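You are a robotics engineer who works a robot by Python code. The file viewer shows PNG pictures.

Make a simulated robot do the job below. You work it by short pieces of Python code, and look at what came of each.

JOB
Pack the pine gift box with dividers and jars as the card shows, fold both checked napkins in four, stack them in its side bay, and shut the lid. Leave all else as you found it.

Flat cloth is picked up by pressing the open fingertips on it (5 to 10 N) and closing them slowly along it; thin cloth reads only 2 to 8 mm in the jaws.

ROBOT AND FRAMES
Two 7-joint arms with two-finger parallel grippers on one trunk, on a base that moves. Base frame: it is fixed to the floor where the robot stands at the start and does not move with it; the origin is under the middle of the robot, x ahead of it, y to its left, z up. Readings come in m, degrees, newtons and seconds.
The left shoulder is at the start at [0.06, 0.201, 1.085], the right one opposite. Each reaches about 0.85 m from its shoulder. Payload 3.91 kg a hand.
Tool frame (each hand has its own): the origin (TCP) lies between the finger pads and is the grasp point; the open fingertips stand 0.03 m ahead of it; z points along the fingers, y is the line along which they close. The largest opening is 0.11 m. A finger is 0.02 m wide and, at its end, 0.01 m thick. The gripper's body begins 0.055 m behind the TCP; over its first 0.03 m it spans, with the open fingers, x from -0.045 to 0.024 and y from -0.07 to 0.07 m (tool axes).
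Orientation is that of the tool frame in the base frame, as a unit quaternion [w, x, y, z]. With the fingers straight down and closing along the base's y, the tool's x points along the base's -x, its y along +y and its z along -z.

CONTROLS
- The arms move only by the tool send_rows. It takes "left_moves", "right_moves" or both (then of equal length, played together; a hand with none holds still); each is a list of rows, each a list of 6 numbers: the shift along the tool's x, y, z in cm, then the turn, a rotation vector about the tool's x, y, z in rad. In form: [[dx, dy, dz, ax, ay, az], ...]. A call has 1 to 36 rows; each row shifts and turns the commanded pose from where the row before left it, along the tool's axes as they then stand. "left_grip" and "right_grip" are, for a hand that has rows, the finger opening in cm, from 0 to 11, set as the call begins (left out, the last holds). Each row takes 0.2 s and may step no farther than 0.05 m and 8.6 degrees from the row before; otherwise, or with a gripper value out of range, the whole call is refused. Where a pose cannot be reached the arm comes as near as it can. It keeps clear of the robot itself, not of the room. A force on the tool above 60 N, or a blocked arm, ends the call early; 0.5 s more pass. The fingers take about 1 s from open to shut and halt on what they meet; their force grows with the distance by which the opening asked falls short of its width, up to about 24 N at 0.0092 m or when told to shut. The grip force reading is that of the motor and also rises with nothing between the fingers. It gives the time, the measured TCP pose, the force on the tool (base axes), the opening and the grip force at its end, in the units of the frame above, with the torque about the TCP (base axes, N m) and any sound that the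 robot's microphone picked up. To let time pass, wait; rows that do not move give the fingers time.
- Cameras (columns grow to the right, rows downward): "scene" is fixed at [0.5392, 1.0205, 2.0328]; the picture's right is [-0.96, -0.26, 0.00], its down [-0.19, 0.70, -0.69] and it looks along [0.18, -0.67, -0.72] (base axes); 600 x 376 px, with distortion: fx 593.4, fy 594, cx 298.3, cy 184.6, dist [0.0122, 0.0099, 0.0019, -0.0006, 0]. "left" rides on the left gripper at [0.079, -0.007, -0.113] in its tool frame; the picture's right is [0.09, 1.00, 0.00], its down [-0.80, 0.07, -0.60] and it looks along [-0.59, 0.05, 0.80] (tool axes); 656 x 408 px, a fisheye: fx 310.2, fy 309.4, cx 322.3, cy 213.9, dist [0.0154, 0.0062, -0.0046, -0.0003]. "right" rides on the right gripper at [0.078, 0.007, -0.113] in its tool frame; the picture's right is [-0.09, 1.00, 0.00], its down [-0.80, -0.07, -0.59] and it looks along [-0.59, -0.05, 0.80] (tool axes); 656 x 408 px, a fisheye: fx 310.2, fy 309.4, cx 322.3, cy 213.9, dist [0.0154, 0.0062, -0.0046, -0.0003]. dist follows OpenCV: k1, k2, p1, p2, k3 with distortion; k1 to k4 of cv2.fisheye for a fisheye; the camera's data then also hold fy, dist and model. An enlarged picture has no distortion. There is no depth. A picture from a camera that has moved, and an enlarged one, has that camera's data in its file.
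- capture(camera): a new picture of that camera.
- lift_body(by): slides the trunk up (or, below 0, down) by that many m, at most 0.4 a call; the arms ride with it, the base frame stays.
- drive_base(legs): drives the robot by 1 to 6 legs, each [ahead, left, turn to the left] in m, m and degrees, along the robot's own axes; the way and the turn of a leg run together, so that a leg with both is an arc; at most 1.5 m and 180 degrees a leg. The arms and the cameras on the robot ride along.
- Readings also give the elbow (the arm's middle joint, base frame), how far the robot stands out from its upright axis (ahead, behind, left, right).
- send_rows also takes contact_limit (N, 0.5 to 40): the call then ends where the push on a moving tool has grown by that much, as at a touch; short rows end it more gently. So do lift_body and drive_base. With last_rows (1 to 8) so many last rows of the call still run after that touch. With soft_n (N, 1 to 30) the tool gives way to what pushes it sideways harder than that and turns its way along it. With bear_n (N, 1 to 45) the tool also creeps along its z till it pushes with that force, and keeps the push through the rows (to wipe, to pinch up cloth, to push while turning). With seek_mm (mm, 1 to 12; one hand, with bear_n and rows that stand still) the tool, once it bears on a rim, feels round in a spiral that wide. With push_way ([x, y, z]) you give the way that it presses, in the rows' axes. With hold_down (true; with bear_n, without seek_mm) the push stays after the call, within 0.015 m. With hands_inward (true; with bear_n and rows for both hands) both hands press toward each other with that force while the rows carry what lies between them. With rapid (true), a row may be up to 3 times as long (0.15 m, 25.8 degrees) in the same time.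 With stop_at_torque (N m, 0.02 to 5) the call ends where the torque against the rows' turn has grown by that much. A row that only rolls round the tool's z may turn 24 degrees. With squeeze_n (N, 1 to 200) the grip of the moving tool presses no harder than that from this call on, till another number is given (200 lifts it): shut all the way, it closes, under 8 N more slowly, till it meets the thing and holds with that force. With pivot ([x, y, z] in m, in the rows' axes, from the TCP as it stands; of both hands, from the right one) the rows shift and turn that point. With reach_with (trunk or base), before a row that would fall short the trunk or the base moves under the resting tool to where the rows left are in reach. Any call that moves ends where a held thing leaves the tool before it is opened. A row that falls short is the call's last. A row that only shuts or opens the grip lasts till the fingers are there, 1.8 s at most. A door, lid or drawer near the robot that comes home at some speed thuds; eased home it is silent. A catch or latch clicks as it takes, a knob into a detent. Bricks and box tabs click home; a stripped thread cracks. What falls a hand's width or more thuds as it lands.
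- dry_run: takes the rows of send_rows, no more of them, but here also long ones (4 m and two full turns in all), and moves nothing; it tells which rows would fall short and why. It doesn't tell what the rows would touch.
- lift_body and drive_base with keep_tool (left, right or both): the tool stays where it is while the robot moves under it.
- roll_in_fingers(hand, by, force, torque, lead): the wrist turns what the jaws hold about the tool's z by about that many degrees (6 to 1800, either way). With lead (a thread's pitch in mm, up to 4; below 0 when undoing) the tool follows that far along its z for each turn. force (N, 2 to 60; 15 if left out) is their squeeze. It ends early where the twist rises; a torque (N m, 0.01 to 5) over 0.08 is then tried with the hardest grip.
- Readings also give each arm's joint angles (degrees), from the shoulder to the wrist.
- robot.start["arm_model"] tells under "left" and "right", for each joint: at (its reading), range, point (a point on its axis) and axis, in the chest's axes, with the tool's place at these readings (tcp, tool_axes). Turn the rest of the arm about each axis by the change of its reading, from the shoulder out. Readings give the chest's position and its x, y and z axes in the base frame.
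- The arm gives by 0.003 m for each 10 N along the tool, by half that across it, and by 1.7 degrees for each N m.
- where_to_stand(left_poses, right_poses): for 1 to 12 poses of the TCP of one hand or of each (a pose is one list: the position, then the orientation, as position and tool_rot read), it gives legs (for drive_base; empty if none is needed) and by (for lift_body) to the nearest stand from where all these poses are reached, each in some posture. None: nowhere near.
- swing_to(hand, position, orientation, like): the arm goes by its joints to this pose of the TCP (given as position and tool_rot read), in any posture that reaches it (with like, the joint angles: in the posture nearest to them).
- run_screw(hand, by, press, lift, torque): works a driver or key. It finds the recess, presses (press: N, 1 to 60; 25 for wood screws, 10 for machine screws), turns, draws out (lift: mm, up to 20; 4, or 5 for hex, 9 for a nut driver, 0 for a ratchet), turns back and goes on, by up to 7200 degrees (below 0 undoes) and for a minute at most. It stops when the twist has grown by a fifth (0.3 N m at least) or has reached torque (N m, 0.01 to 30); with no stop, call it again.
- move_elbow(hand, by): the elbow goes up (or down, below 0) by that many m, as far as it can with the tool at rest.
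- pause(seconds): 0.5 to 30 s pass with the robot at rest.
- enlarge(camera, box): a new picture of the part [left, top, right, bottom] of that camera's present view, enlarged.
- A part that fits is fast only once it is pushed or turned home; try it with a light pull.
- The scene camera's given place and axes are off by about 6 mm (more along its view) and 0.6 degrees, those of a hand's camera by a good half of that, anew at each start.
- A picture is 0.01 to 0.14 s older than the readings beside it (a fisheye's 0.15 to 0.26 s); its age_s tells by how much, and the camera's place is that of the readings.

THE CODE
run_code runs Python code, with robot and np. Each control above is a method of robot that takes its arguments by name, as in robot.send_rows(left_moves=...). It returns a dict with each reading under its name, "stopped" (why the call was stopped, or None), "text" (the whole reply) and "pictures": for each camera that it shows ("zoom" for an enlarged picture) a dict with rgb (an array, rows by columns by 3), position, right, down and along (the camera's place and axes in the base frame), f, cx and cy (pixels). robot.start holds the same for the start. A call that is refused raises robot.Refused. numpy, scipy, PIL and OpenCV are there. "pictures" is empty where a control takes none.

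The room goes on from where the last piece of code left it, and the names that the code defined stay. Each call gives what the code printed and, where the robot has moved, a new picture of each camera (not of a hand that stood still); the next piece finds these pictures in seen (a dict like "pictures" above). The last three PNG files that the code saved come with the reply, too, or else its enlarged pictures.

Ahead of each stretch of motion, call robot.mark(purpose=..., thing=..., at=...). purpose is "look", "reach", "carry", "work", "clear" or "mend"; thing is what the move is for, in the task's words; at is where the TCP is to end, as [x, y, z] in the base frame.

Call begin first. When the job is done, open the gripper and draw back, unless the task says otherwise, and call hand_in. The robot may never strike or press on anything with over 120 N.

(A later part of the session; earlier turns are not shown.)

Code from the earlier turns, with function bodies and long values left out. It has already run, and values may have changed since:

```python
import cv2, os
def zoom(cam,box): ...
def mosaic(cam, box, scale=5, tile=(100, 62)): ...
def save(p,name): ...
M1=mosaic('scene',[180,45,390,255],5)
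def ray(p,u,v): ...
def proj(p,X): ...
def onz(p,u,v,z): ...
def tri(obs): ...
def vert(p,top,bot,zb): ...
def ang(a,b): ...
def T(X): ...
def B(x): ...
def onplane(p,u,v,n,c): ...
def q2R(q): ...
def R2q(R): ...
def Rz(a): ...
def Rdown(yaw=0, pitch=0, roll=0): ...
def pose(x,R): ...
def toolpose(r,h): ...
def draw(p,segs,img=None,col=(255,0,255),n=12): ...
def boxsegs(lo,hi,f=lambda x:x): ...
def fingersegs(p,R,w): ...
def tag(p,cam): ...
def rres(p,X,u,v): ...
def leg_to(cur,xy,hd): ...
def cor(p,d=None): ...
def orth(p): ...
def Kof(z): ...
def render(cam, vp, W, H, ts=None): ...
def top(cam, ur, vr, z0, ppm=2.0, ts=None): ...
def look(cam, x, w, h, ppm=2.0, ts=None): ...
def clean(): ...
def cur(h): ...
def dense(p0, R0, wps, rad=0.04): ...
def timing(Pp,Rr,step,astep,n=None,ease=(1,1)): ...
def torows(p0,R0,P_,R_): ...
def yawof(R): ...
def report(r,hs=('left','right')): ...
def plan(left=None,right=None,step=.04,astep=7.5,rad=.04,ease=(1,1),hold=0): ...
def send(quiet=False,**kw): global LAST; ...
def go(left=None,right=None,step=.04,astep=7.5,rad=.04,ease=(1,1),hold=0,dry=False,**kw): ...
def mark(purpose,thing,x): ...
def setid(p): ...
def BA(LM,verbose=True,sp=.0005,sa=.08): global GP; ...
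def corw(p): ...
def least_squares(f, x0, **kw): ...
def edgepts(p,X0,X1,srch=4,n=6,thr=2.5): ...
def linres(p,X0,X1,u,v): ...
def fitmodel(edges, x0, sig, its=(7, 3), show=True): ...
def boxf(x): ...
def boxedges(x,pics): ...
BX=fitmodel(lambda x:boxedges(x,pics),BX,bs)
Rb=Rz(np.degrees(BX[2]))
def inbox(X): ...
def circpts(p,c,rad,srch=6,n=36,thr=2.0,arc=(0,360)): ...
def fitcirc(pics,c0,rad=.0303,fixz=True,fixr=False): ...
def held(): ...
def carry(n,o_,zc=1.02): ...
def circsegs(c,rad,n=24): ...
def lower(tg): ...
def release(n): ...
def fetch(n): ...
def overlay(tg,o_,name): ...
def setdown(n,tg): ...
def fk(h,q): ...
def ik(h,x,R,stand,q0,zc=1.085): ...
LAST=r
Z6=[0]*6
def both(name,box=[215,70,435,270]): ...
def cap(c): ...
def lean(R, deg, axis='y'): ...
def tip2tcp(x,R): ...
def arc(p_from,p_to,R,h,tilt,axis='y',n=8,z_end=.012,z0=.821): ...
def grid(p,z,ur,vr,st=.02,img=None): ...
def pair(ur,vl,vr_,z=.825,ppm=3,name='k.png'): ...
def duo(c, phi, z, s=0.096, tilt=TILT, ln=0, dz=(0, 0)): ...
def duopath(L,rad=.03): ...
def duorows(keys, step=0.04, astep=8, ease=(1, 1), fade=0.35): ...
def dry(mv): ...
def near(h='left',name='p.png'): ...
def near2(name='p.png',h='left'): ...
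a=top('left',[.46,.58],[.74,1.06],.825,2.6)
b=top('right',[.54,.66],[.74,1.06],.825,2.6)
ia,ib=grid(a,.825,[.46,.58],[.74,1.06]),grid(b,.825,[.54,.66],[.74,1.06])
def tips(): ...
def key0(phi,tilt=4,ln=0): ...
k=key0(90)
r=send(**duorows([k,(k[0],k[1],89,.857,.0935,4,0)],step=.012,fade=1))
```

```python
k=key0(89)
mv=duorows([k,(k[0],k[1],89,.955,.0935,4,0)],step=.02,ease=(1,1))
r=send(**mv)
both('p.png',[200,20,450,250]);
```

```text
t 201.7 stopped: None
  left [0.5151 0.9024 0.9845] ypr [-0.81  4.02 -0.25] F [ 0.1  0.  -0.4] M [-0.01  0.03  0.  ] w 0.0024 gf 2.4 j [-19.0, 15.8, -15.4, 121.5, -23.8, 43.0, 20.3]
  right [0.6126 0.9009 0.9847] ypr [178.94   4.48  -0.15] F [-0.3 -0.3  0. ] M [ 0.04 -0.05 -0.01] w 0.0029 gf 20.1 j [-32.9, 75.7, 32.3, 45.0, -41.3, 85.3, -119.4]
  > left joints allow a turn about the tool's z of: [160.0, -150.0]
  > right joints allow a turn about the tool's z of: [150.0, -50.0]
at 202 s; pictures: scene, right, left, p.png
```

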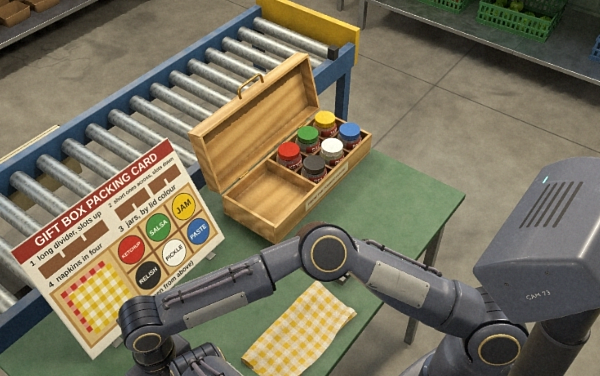

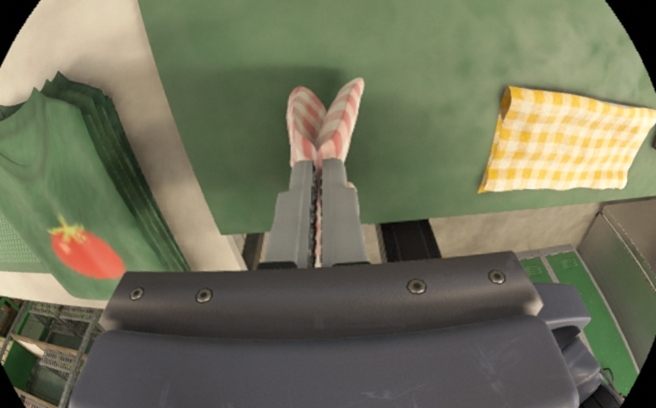

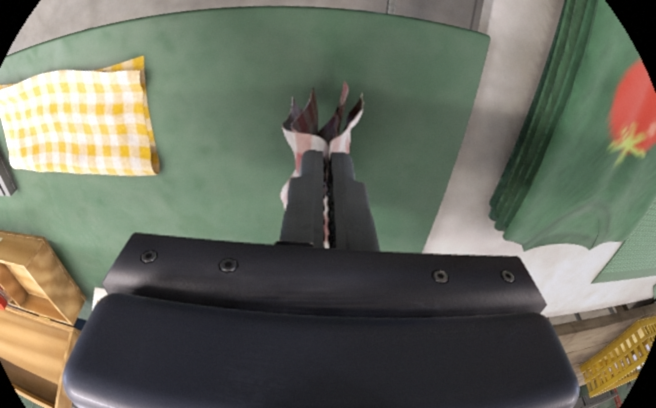

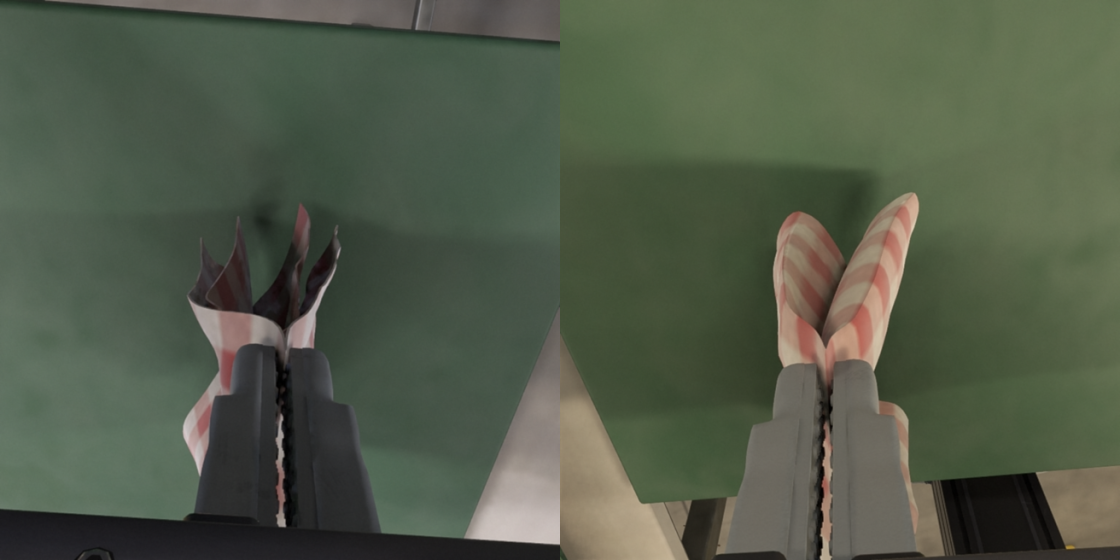

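```python
k=key0(89)
mv=duorows([k,(.575,.82,55,.975,.0935,4,0),(.595,.72,15,.978,.0935,4,0),(.602,.679,.5,.978,.0935,4,0)],step=.03,astep=7)
if dry(mv):
    mark('carry','red checked napkin',[.89,.29,.868])
    r=send(**mv)
    leg=leg_to(LAST['robot x, y, heading'],B([.233,.36,0]),LAST['robot x, y, heading'][2]);print(leg)
    if not r['stopped']:
        r=robot.drive_base(legs=[leg]);LAST=r;report(r);print(T(r['chest position']),tips())
        both('p.png',[200,20,450,250]);
```

```text
15 every row is in reach
t 207.4 stopped: None
  left [0.5999 0.7272 1.0071] ypr [-89.64   3.62   0.03] F [ 0.4 -0.3  0. ] M [-0.01  0.07 -0.01] w 0.0024 gf 2.3 j [-18.4, 37.9, 9.7, 93.2, -24.4, 59.1, -48.6]
  right [0.602  0.6286 1.0074] ypr [90.53  3.94 -0.33] F [-0.   0.1  0.2] M [0.02 0.01 0.02] w 0.0028 gf 20.1 j [-9.2, 36.2, 17.3, 95.1, -29.2, 60.1, -50.0]
  > left joints allow a turn about the tool's z of: [140.0, -150.0]
  > right joints allow a turn about the tool's z of: [150.0, -140.0]
[0.09780534691354059, -0.338334999035557, 0.0]
t 210.0 stopped: None
  left [0.6986 0.3925 1.0073] ypr [-89.65   3.53   0.09] F [ 0.2 -0.6  0. ] M [ 0.02  0.04 -0.01] w 0.0024 gf 2.3 j [-18.3, 38.0, 9.7, 93.1, -24.4, 59.2, -48.7]
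  right [0.7007 0.2938 1.0076] ypr [90.62  3.91 -0.18] F [-0.2 -0.1  0.2] M [ 0.04 -0.01  0.01] w 0.0028 gf 20.3 j [-9.2, 36.2, 17.3, 95.0, -29.2, 60.2, -50.0]
[0.2369 0.3597 1.0879] [array([0.6987, 0.3907, 0.9774]), array([0.7008, 0.2959, 0.9777])]
at 210 s; pictures: scene, right, left, p.png
```

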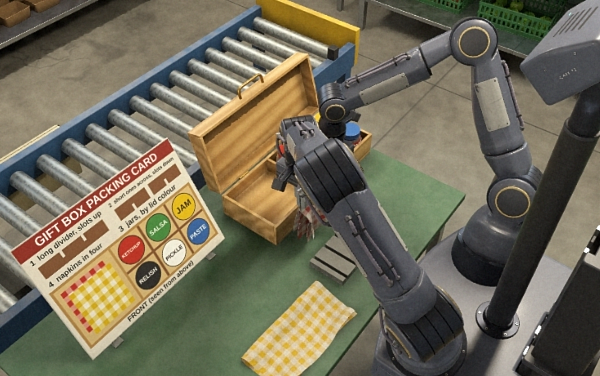

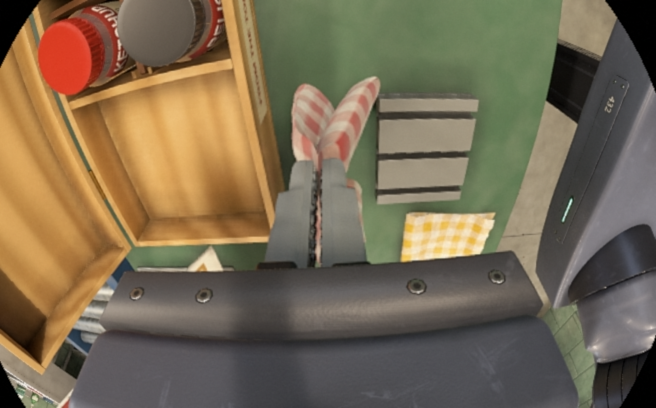

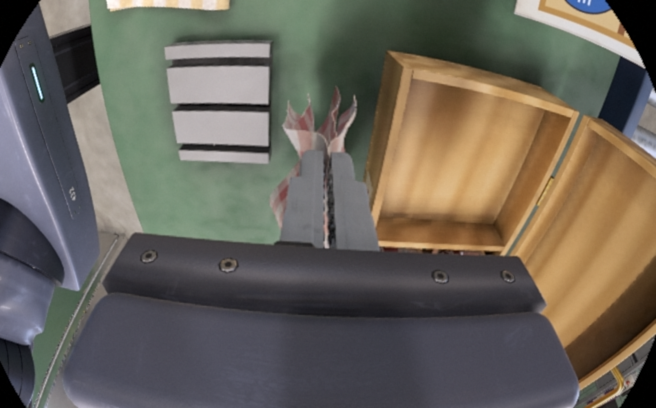

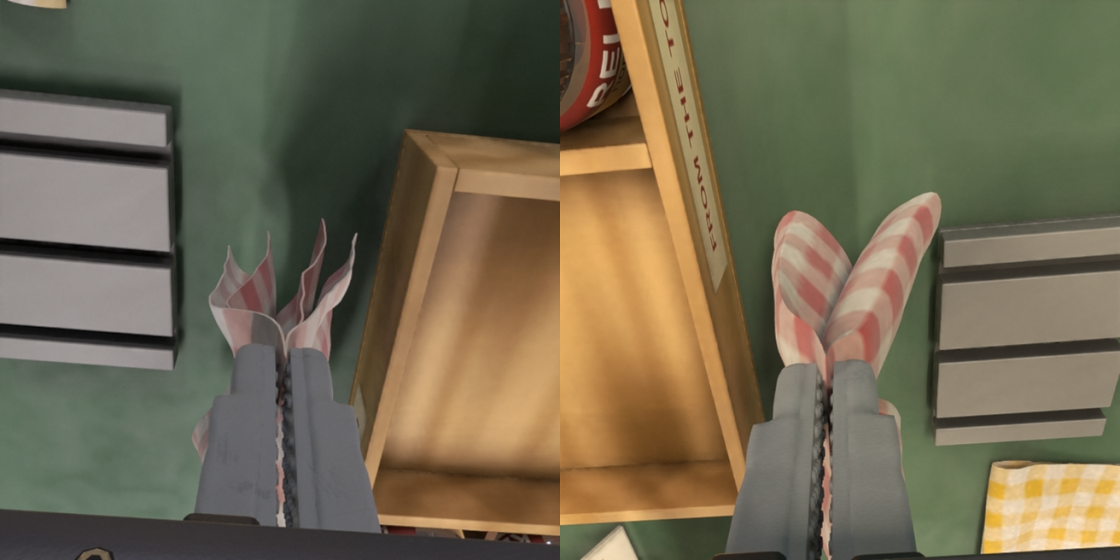

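```python
cl,cr=cor(cap('left')),cor(cap('right'))
print('bay L',[T(onz(cl,*uv,.888)) for uv in [(412,68),(573,113),(381,238),(503,246)]])
print('bay R',[T(onz(cr,*uv,.888)) for uv in [(233,68),(72,107),(267,237),(138,240)]])
print('ends L',[T(onz(cl,*uv,.863)) for uv in [(288,100),(308,94),(336,85),(354,96)]])
print('ends R',[T(onz(cr,*uv,.863)) for uv in [(303,84),(375,77)]])
S_=.0935;VB=.341
k=key0(.5)
lay1=[k,(.735,VB,.5,.958,S_,4,0),(.775,VB,.5,.935,S_,4,2),(.81,VB,.5,.905,S_,4,5)]
lay2=[(.84,VB,.5,.872,S_,4,8),(.868,VB,.5,.848,S_,4,11),(.893,VB,.5,.838,S_,4,12)]
dry(duorows(lay1+lay2,step=.015))
print([np.round(w[0],3) for w in duo((.893,VB),.5,.838,S_,4,12)])
```

```text
bay L [array([0.7576, 0.4301, 0.888 ]), array([0.9241, 0.4286, 0.888 ]), array([0.7681, 0.2593, 0.888 ]), array([0.9212, 0.2571, 0.888 ])]
bay R [array([0.7613, 0.254 , 0.888 ]), array([0.9232, 0.2539, 0.888 ]), array([0.7652, 0.4237, 0.888 ]), array([0.9226, 0.4214, 0.888 ])]
ends L [array([0.6671, 0.3855, 0.863 ]), array([0.6834, 0.3921, 0.863 ]), array([0.7055, 0.4021, 0.863 ]), array([0.7214, 0.3942, 0.863 ])]
ends R [array([0.7142, 0.2797, 0.863 ]), array([0.6561, 0.277 , 0.863 ])]
18 every row is in reach
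[array([0.886, 0.39 , 0.867]), array([0.887, 0.292, 0.867])]
at 210 s; pictures: scene
```

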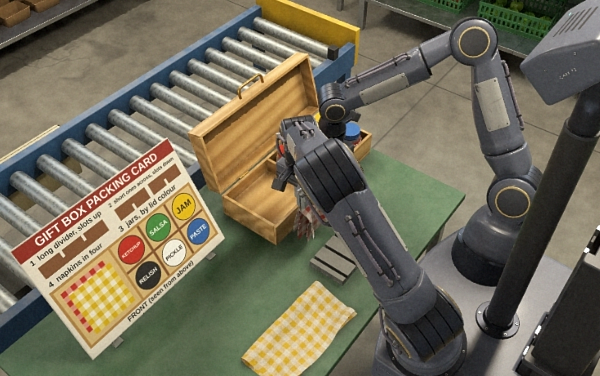

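```python
VB=.342
lay=[key0(.5),(.735,VB,.5,.958,S_,4,0),(.775,VB,.5,.935,S_,4,2),(.81,VB,.5,.905,S_,4,5),(.84,VB,.5,.872,S_,4,8)]
r=send(**duorows(lay,step=.016))
both('p.png',[130,30,520,290]);
```

```text
t 214.0 stopped: None
  left [0.8353 0.3912 0.9018] ypr [-90.15   3.97   8.12] F [ 0.6 -0.2 -0.1] M [ 0.01  0.08 -0.01] w 0.0024 gf 2.7 j [-13.4, 60.5, 5.7, 70.2, -30.2, 49.7, -55.2]
  right [0.8365 0.294  0.9021] ypr [91.15  3.97 -8.19] F [ 0.1 -0.4  0.3] M [0.01 0.02 0.01] w 0.0028 gf 20.4 j [-6.7, 58.8, 11.9, 72.3, -36.5, 50.5, -56.0]
  > left joints allow a turn about the tool's z of: [130.0, -150.0]
  > right joints allow a turn about the tool's z of: [150.0, -130.0]
at 214 s; pictures: scene, right, left, p.png
```

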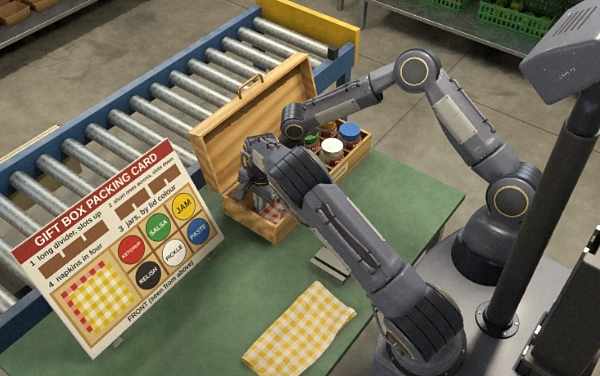

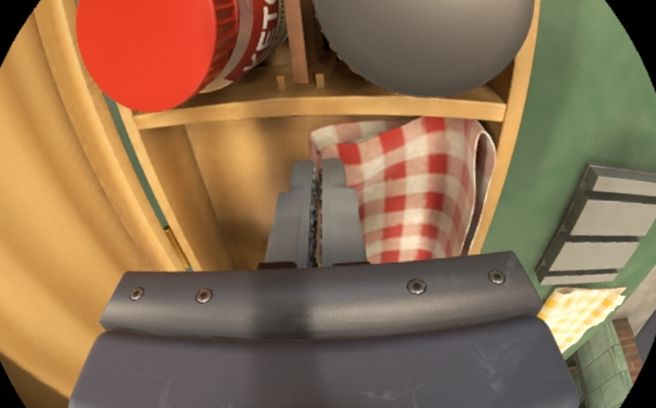

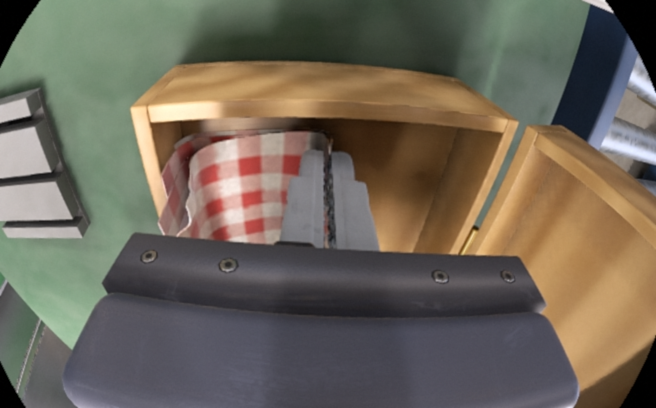

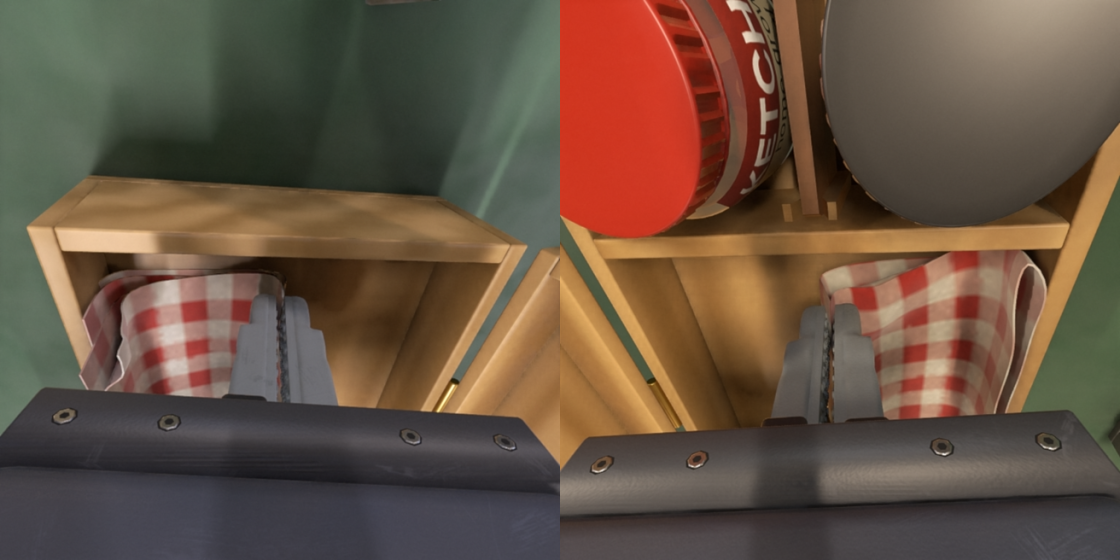

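```python
r=send(**duorows([key0(.5,4,8),(.87,VB,.5,.852,S_,4,11),(.897,VB,.5,.842,S_,4,12)],step=.012))
both('p.png',[130,30,520,290]);
```

```text
t 215.9 stopped: None
  left [0.889  0.3902 0.8839] ypr [-89.88   4.19  11.89] F [-5.7  0.2 24.3] M [0.08 0.36 0.  ] w 0.0024 gf 3.0 j [-11.9, 69.3, 5.8, 55.7, -30.7, 51.1, -59.1]
  right [0.8897 0.2945 0.8839] ypr [ 91.04   3.74 -11.79] F [-6.1 -1.  24.1] M [-0.16  0.31 -0.02] w 0.0031 gf 20.8 j [-6.3, 67.5, 11.6, 58.0, -37.2, 51.6, -60.1]
  > left joints allow a turn about the tool's z of: [120.0, -150.0]
  > right joints allow a turn about the tool's z of: [150.0, -120.0]
at 216 s; pictures: scene, right, left, p.png
```

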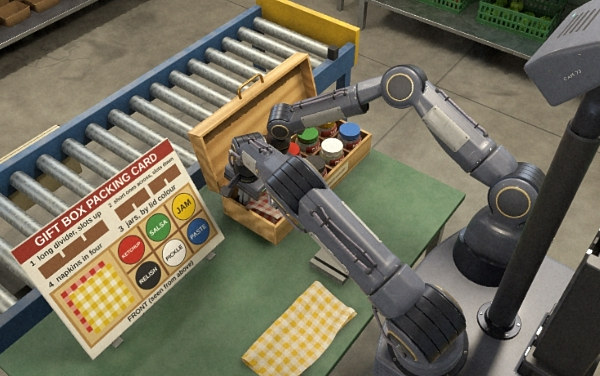

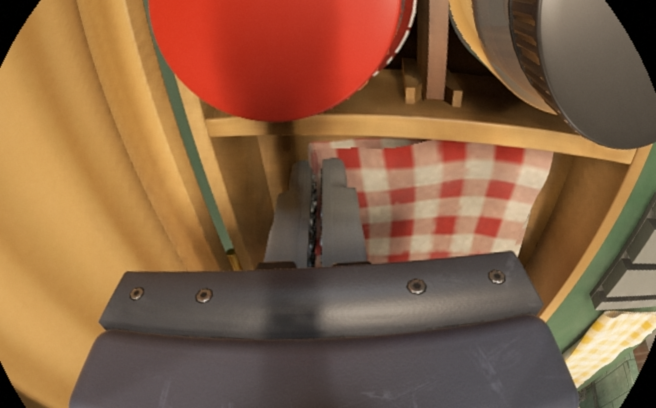

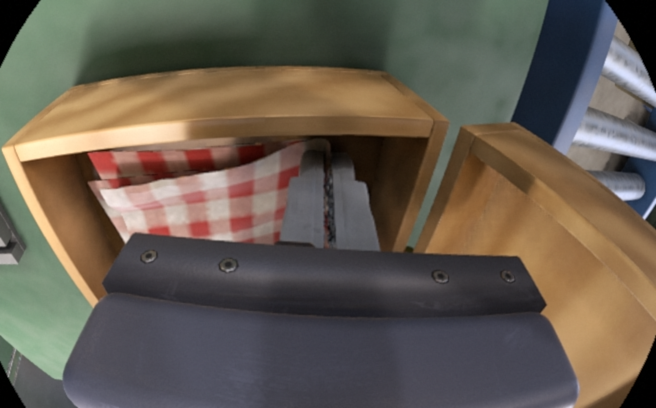

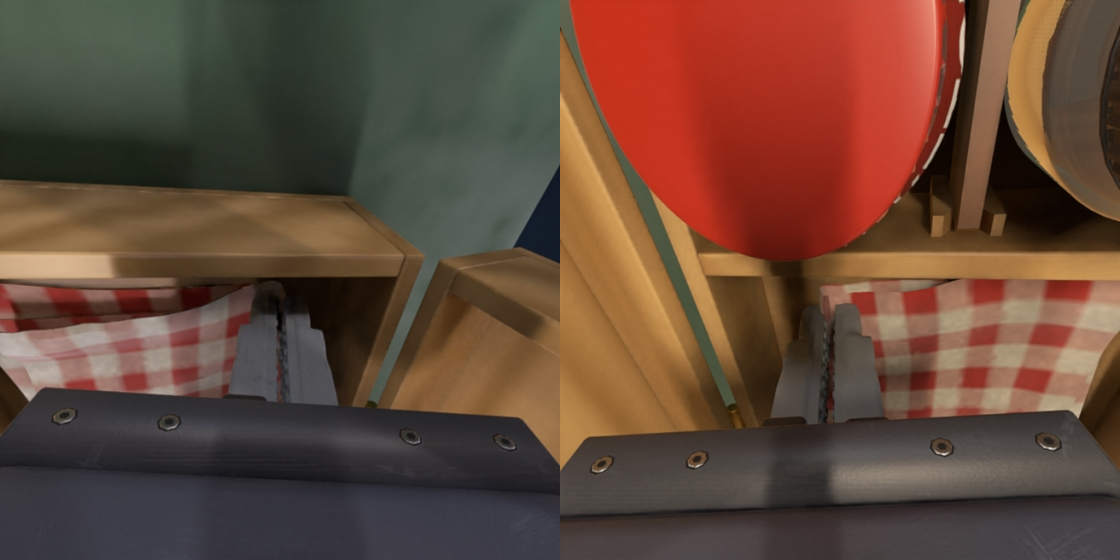

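```python
def shift(h,d): return [float(a) for a in cur(h)[1].T@B(d)*100]+[0,0,0]
r=send(left_moves=[shift('left',[0,0,.009])]*2,right_moves=[shift('right',[0,0,.009])]*2)
print(tips())
m=cor(M1);f=boxf(BX);n=B(Rb[:,1])
print('side bay floor',inbox(onplane(m,436,630,n,n@B(f(0,.1259+.0076,0)))),inbox(onplane(m,540,684,n,n@B(f(0,.1259+.0076,0)))))
Q=look('scene',[.80,.2,.88],.46,.30,1.8)
W_,L_,Ls_,t_=BX[3:7]
segs=boxsegs([-W_/2-t_,-L_/2-t_,.818],[W_/2+t_,L_/2+2*t_+Ls_,.888],lambda x:B(f(*x)))
save(draw(cor(Q),segs,n=2),'q.png')
pair([.75,.94],[.29,.44],[.24,.39],z=.858);
```

```text
t 216.8 stopped: None
  left [0.8907 0.3913 0.8889] ypr [-90.03   4.11  11.79] F [ 0.4 -0.1  0. ] M [ 0.    0.04 -0.02] w 0.0024 gf 3.3 j [-12.2, 68.0, 5.7, 56.7, -30.7, 51.3, -58.9]
  right [0.8909 0.2933 0.8892] ypr [ 91.04   3.74 -11.79] F [-0.4  0.1  0.7] M [-0.01 -0.    0.  ] w 0.0029 gf 20.8 j [-6.4, 66.1, 11.6, 59.3, -37.0, 51.7, -59.9]
  > left joints allow a turn about the tool's z of: [120.0, -150.0]
  > right joints allow a turn about the tool's z of: [150.0, -120.0]
[array([0.8968, 0.3891, 0.8596]), array([0.897 , 0.2953, 0.8599])]
side bay floor [0.0833 0.1335 0.8433] [0.0088 0.1335 0.8461]
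at 217 s; pictures: scene, right, left, q.png, k.png
```

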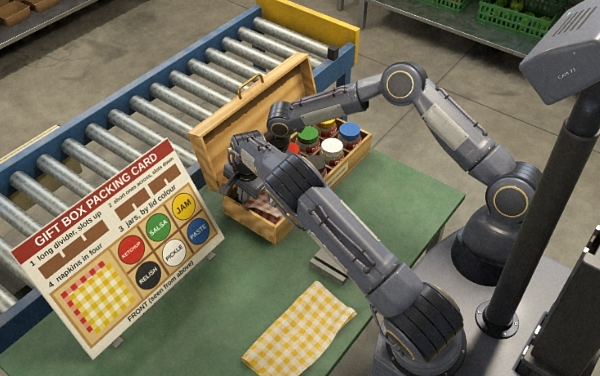

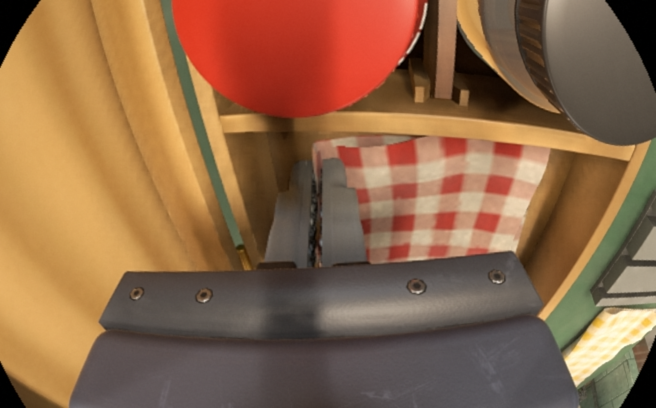

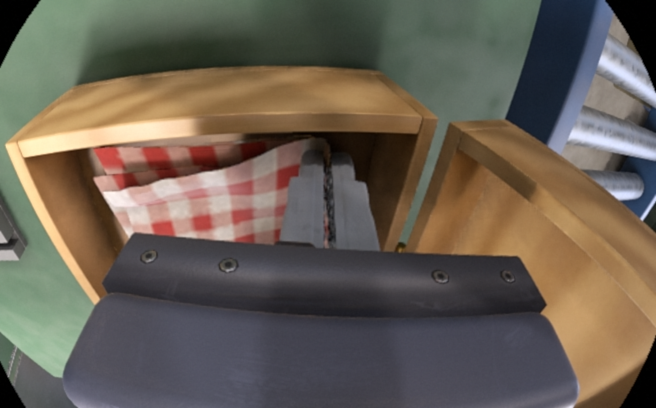

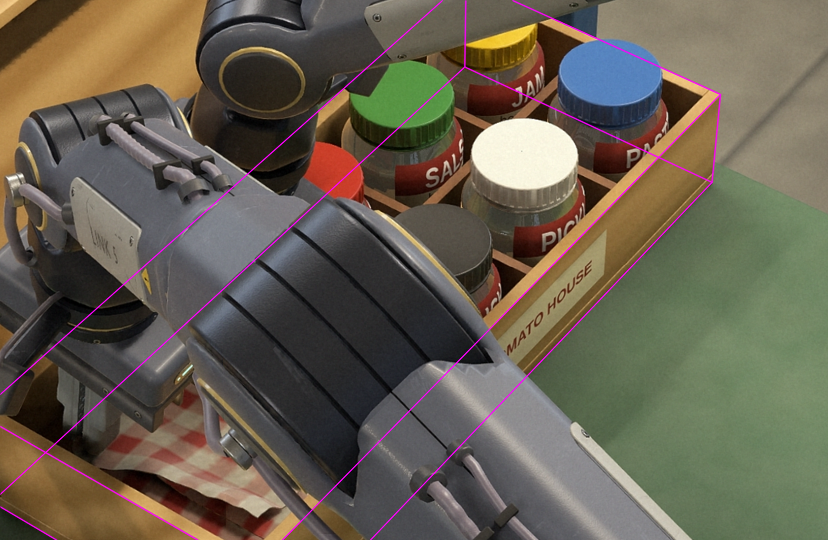

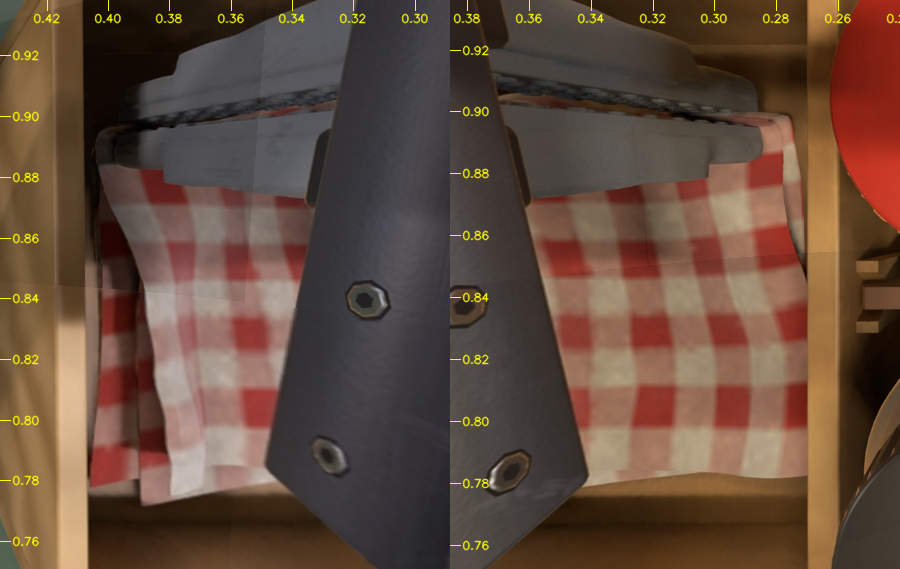

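```python
mark('clear','red checked napkin',[.83,.29,1.0])
r=send(left_moves=[Z6],right_moves=[Z6],left_grip=1.6,right_grip=1.6,quiet=True)
k=key0(.5,4,12)
r=send(**duorows([k,(.902,VB,.5,.872,S_,4,12),(.895,VB,.5,.905,S_,4,10),(.845,VB,.5,.965,.10,4,4)],step=.025))
pair([.74,.95],[.245,.44],[.24,.435],z=.858,ppm=2.8);
```

```text
t 219.4 stopped: None
  left [0.8419 0.3939 0.9948] ypr [-89.99   4.04   4.33] F [ 0.5 -0.1  0. ] M [ 0.02  0.07 -0.01] w 0.0164 gf 0.0 j [-14.6, 55.8, 8.9, 60.6, -26.1, 67.3, -59.9]
  right [0.843  0.2901 0.9952] ypr [90.9   4.13 -4.52] F [-0.3 -0.3  0.1] M [ 0.04 -0.04  0.  ] w 0.016 gf 0.2 j [-8.2, 53.9, 15.1, 63.1, -31.2, 67.6, -61.4]
  > left joints allow a turn about the tool's z of: [120.0, -150.0]
  > right joints allow a turn about the tool's z of: [150.0, -120.0]
at 219 s; pictures: scene, right, left, k.png
```

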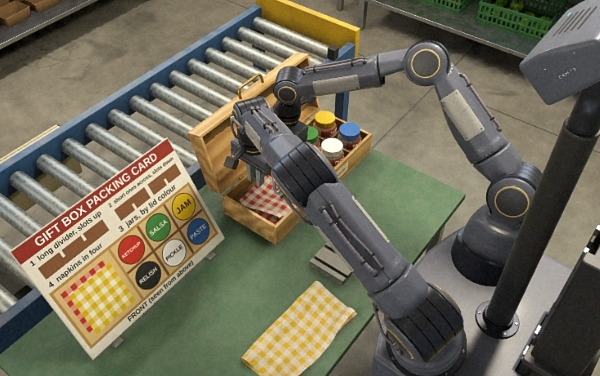

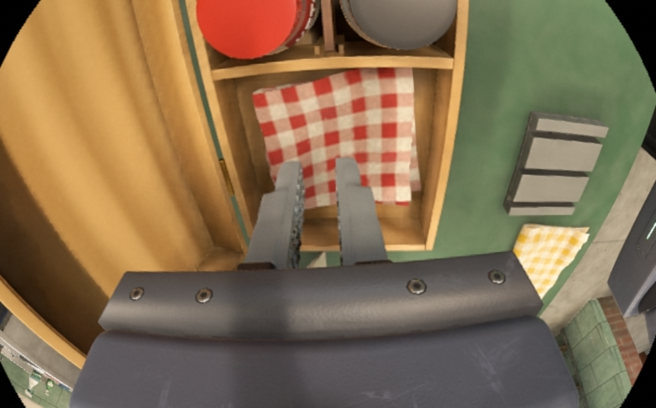

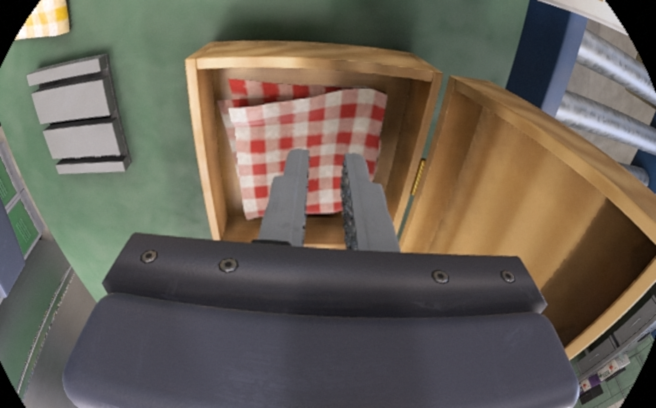

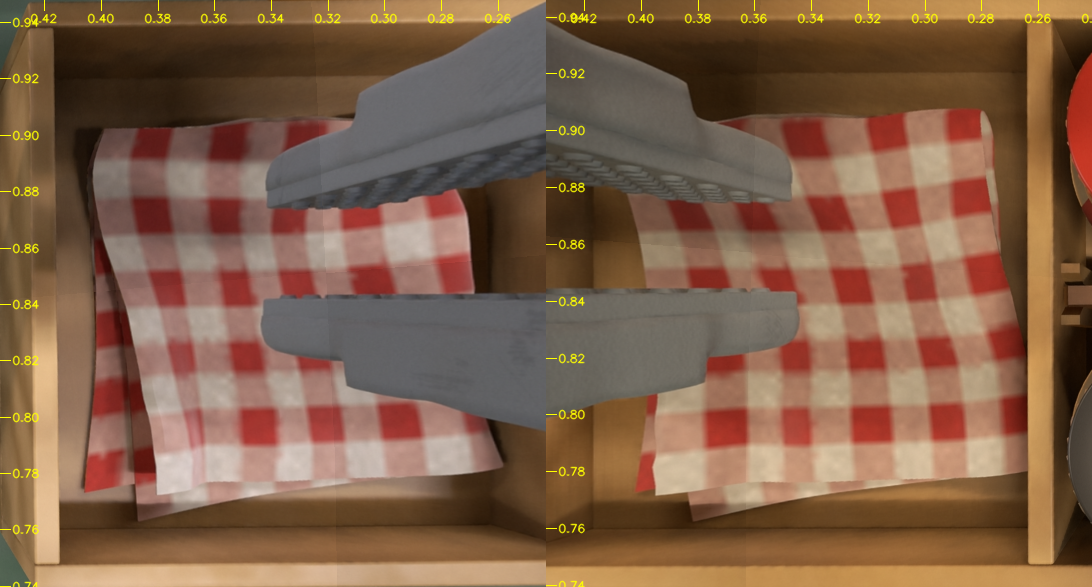

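```python
k=key0(.5,4,4)
ky=[k,(.74,.39,15,.965,.10,4,0),(.62,.52,58,.925,.098,4,0),(.553,.59,86,.875,.096,4,0),(.547,.598,90,.843,.096,4,0)]
mv=duorows(ky)
dry(mv)
dry(duorows(ky+[(.547,.598,90,.821,.096,4,0),(.547,.598,90,.96,.094,4,0),(.61,.50,50,.975,.094,4,0),(.70,.342,.5,.978,.094,4,0)],step=.049,astep=8.5))
```

```text
15 every row is in reach
28 every row is in reach
at 219 s; pictures: scene
```

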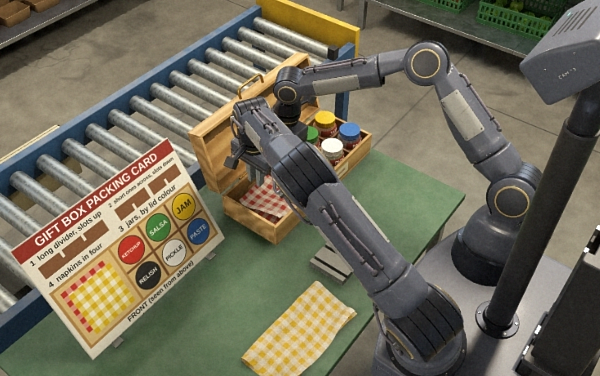

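```python
Y1=top('scene',[.46,.64],[.44,.76],.826,3.0);save(grid(Y1,.826,[.46,.64],[.44,.76]),'k.png')
```

```text
at 219 s; pictures: k.png
```

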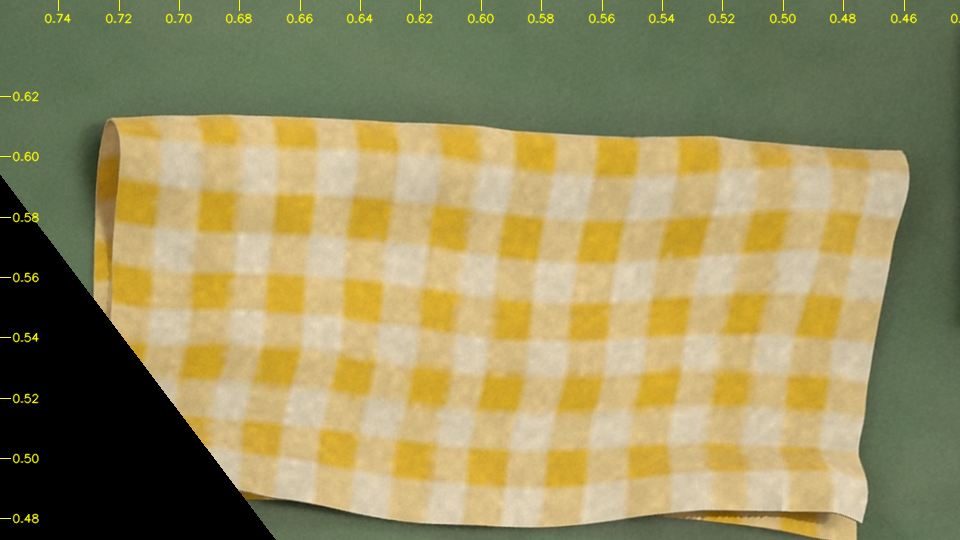

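```python
ky=[key0(.5,4,4),(.74,.39,14,.965,.10,4,0),(.62,.52,54,.925,.098,4,0),(.551,.588,80,.875,.096,4,0),(.5445,.5962,83,.841,.095,4,0)]
mv=duorows(ky)
if dry(mv):
    mark('reach','yellow checked napkin',[.593,.59,.852])
    r=send(**mv,left_grip=3.0,right_grip=3.0)
    print(tips())
    a=top('left',[.46,.55],[.52,.68],.825,5);b=top('right',[.54,.63],[.52,.68],.825,5)
    def marktips(p,h,img):
        c,R=cur(h);w=LAST[h+'_gripper_width'];t=c+.03*T(R[:,2]);t[2]=.825;x=T(R[:,0]);y=T(R[:,1]);x[2]=y[2]=0
        return draw(cor(p),[(B(t+s*y*w/2-.01*x),B(t+s*y*w/2+.01*x)) for s in (-1,0,1)],img,n=2)
    ia,ib=marktips(a,'left',grid(a,.825,[.46,.55],[.52,.68])),marktips(b,'right',grid(b,.825,[.54,.63],[.52,.68]));save(np.vstack([ib,ia]),'k.png')
```

```text
15 every row is in reach
t 223.4 stopped: None
  left [0.4952 0.6032 0.8716] ypr [-7.05  3.56 -0.03] F [ 0.3 -0.1  0. ] M [ 0.02  0.05 -0.01] w 0.0304 gf 0.0 j [-18.3, 27.4, -35.1, 146.2, -48.4, 3.9, 28.0]
  right [0.593  0.5894 0.8709] ypr [173.06   4.28  -0.09] F [-0.2 -0.1  0.3] M [ 0.01 -0.02 -0.01] w 0.03 gf 0.0 j [-35.2, 77.9, 29.8, 70.9, -45.2, 62.7, -93.9]
  > left joints allow a turn about the tool's z of: [160.0, -150.0]
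  > right joints allow a turn about the tool's z of: [150.0, -80.0]
[array([0.497 , 0.603 , 0.8417]), array([0.5908, 0.5897, 0.841 ])]
at 223 s; pictures: scene, right, left, k.png
```

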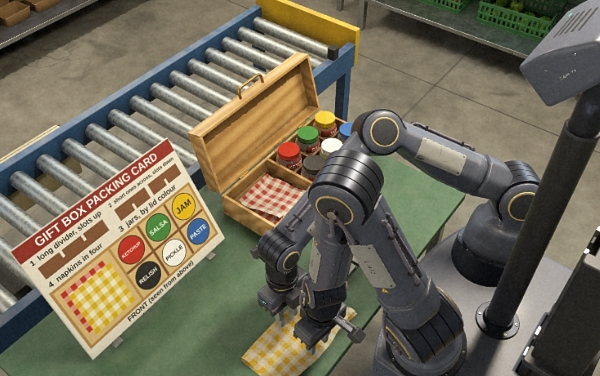

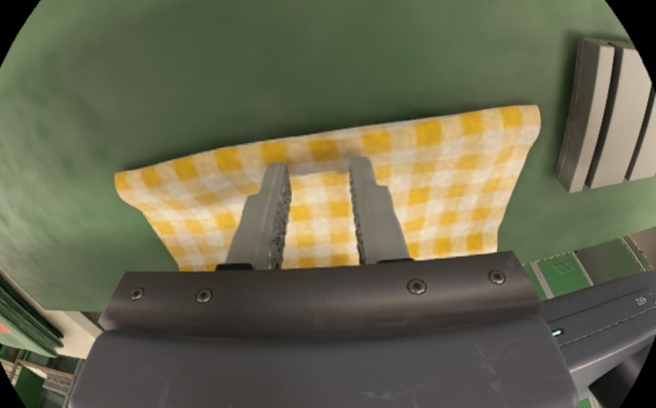

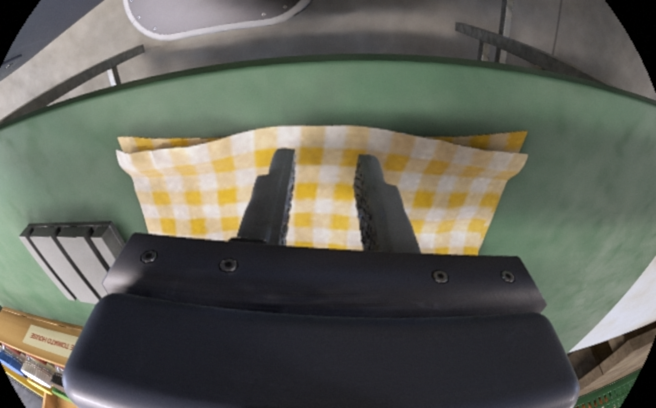

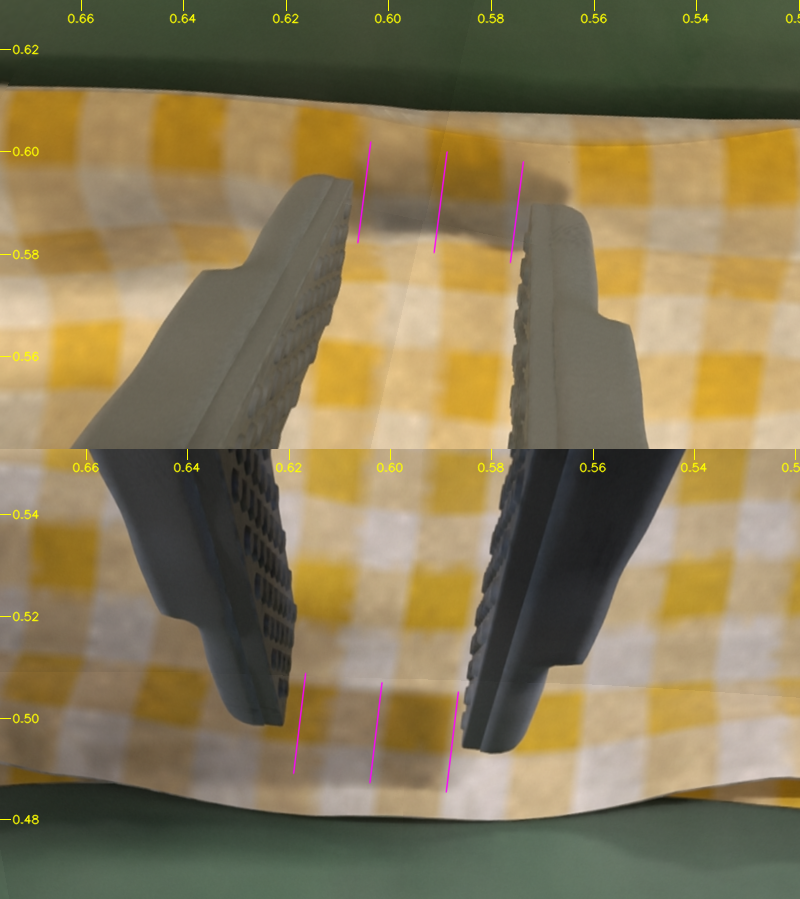

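```python
mark('work','yellow checked napkin',[.593,.589,.852])
pl,Rl=cur('left');pr,Rr=cur('right')
mv=plan(left=[([pl[0]+.001,pl[1]-.001,.855],Rl)],right=[([pr[0],pr[1]-.0003,.855],Rr)],step=.009,hold=6)
r=send(**mv,bear_n=7)
def nearboth(name='p.png',box=[270,105,380,205]):
    ims=[cv2.resize(np.clip((zoom(h,box)['rgb']/255.)**.8*255,0,255).astype(np.uint8),(480,480),interpolation=cv2.INTER_AREA)[60:400] for h in ('left','right')]
    save(np.hstack(ims),name)
nearboth('p0.png')
if min(r['left_ft_force'][2],r['right_ft_force'][2])>3:
    r=send(left_moves=[Z6]*6,right_moves=[Z6]*6,bear_n=7,left_grip=0,right_grip=0,squeeze_n=20)
    nearboth()
    a=top('left',[.45,.57],[.44,.76],.825,2.6);b=top('right',[.52,.64],[.44,.76],.825,2.6)
    ia,ib=grid(a,.825,[.45,.57],[.44,.76]),grid(b,.825,[.52,.64],[.44,.76]);n_=min(ia.shape[1],ib.shape[1]);save(np.vstack([ib[:,:n_],ia[:,:n_]]),'k.png')
```

```text
t 225.2 stopped: None
  left [0.4963 0.6022 0.852 ] ypr [-7.05  3.56 -0.03] F [ 0.5 -1.7 10.1] M [0.06 0.09 0.  ] w 0.0302 gf 0.0 j [-19.9, 35.6, -38.8, 145.5, -47.7, -3.9, 28.6]
  right [0.5928 0.5889 0.8525] ypr [173.07   4.23  -0.34] F [-0.3  0.4  6.1] M [ 0.09 -0.07  0.  ] w 0.03 gf 0.2 j [-34.9, 79.6, 28.9, 71.0, -46.0, 60.4, -93.6]
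  > left joints allow a turn about the tool's z of: [160.0, -150.0]
  > right joints allow a turn about the tool's z of: [150.0, -80.0]
t 228.5 stopped: None
  left [0.496  0.602  0.8523] ypr [-7.06  3.72  0.25] F [ 1.6 -0.8  2.2] M [ 0.08  0.02 -0.02] w 0.002 gf 23.5 j [-20.4, 35.8, -39.3, 145.7, -47.6, -4.3, 28.5]
  right [0.593  0.5893 0.8524] ypr [172.95   3.89   0.05] F [-0.6  0.3  4.3] M [0.07 0.02 0.  ] w 0.002 gf 23.7 j [-35.3, 79.8, 28.7, 70.7, -46.0, 60.8, -93.4]
  > left joints allow a turn about the tool's z of: [160.0, -150.0]
  > right joints allow a turn about the tool's z of: [150.0, -80.0]
at 232 s; pictures: scene, right, left, p0.png, p.png, k.png
```

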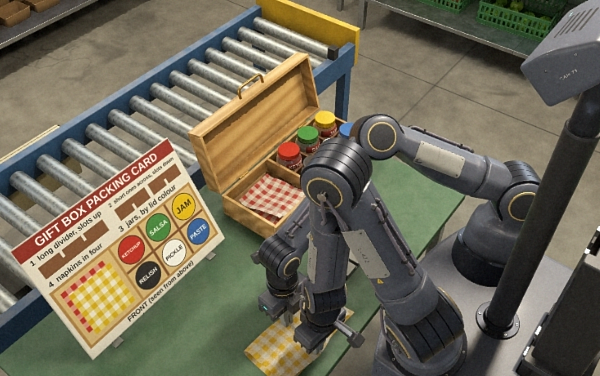

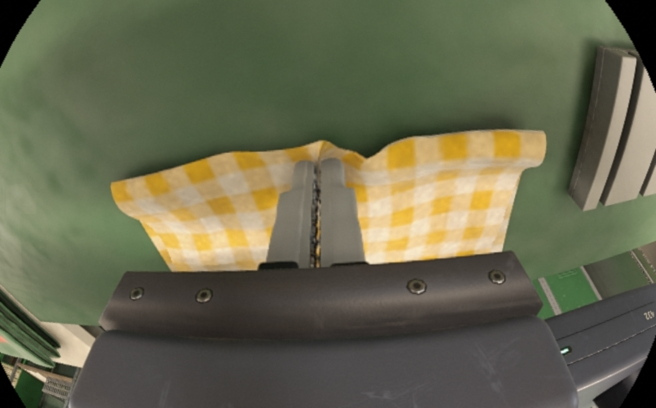

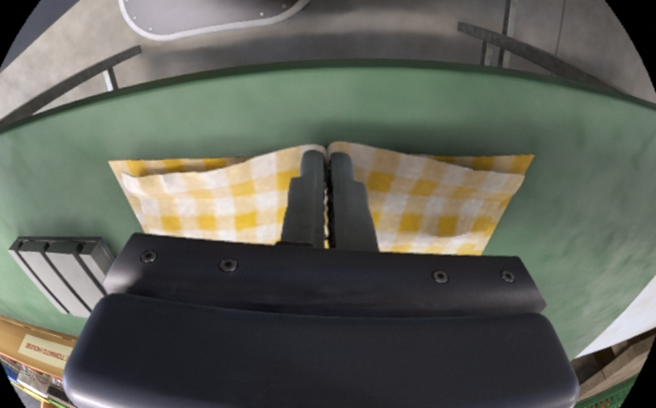

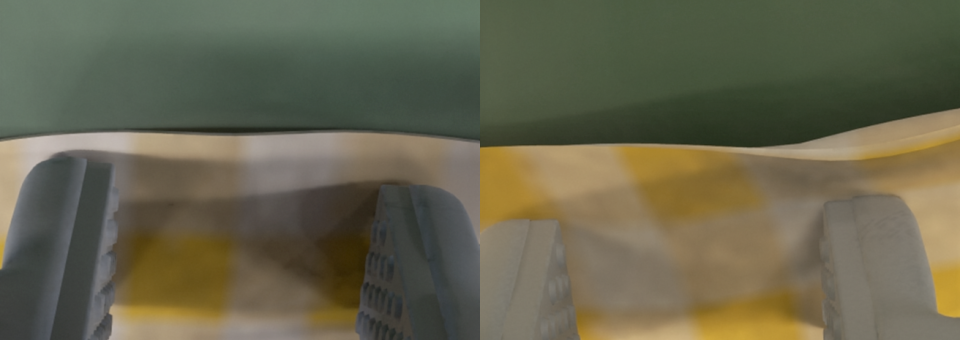

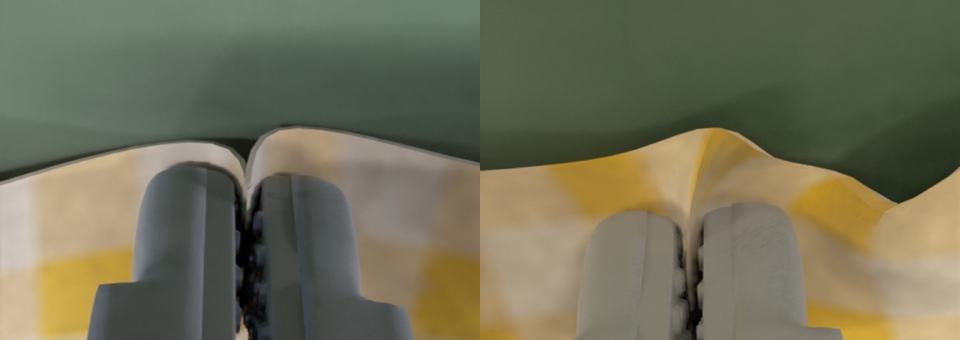

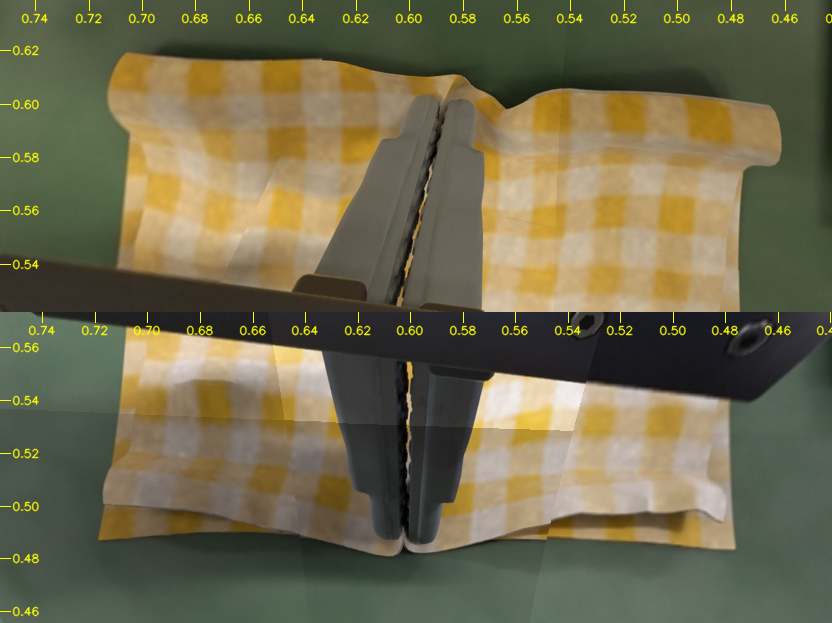

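```python
k=key0(83);print(k)
mark('work','yellow checked napkin',[.593,.589,.985])
r=send(**duorows([k,(k[0],k[1],82.5,.852,k[4],4,0)],step=.012,fade=1))
both('p.png',[170,50,480,270]);
Q=look('scene',[.545,.6,.835],.30,.22,3);save(Q,'q.png')
```

```text
(np.float64(0.5444453320554353), np.float64(0.595706437768855), 83, np.float64(0.8224163811413054), 0.09384670713439709, 4, 0)
t 234.0 stopped: None
  left [0.4968 0.6011 0.8802] ypr [-7.04  3.98 -0.28] F [ 0.2 -0.  -0.1] M [ 0.02  0.04 -0.01] w 0.002 gf 24.1 j [-17.1, 24.1, -32.5, 146.2, -47.5, 7.2, 27.2]
  right [0.5928 0.5885 0.8783] ypr [173.06   4.39  -0.06] F [-0.3 -0.2  0.1] M [ 0.03 -0.04 -0.02] w 0.0018 gf 24.2 j [-35.2, 77.0, 29.9, 71.1, -44.5, 63.3, -94.1]
  > left joints allow a turn about the tool's z of: [160.0, -150.0]
  > right joints allow a turn about the tool's z of: [150.0, -90.0]
at 234 s; pictures: scene, right, left, p.png, q.png
```

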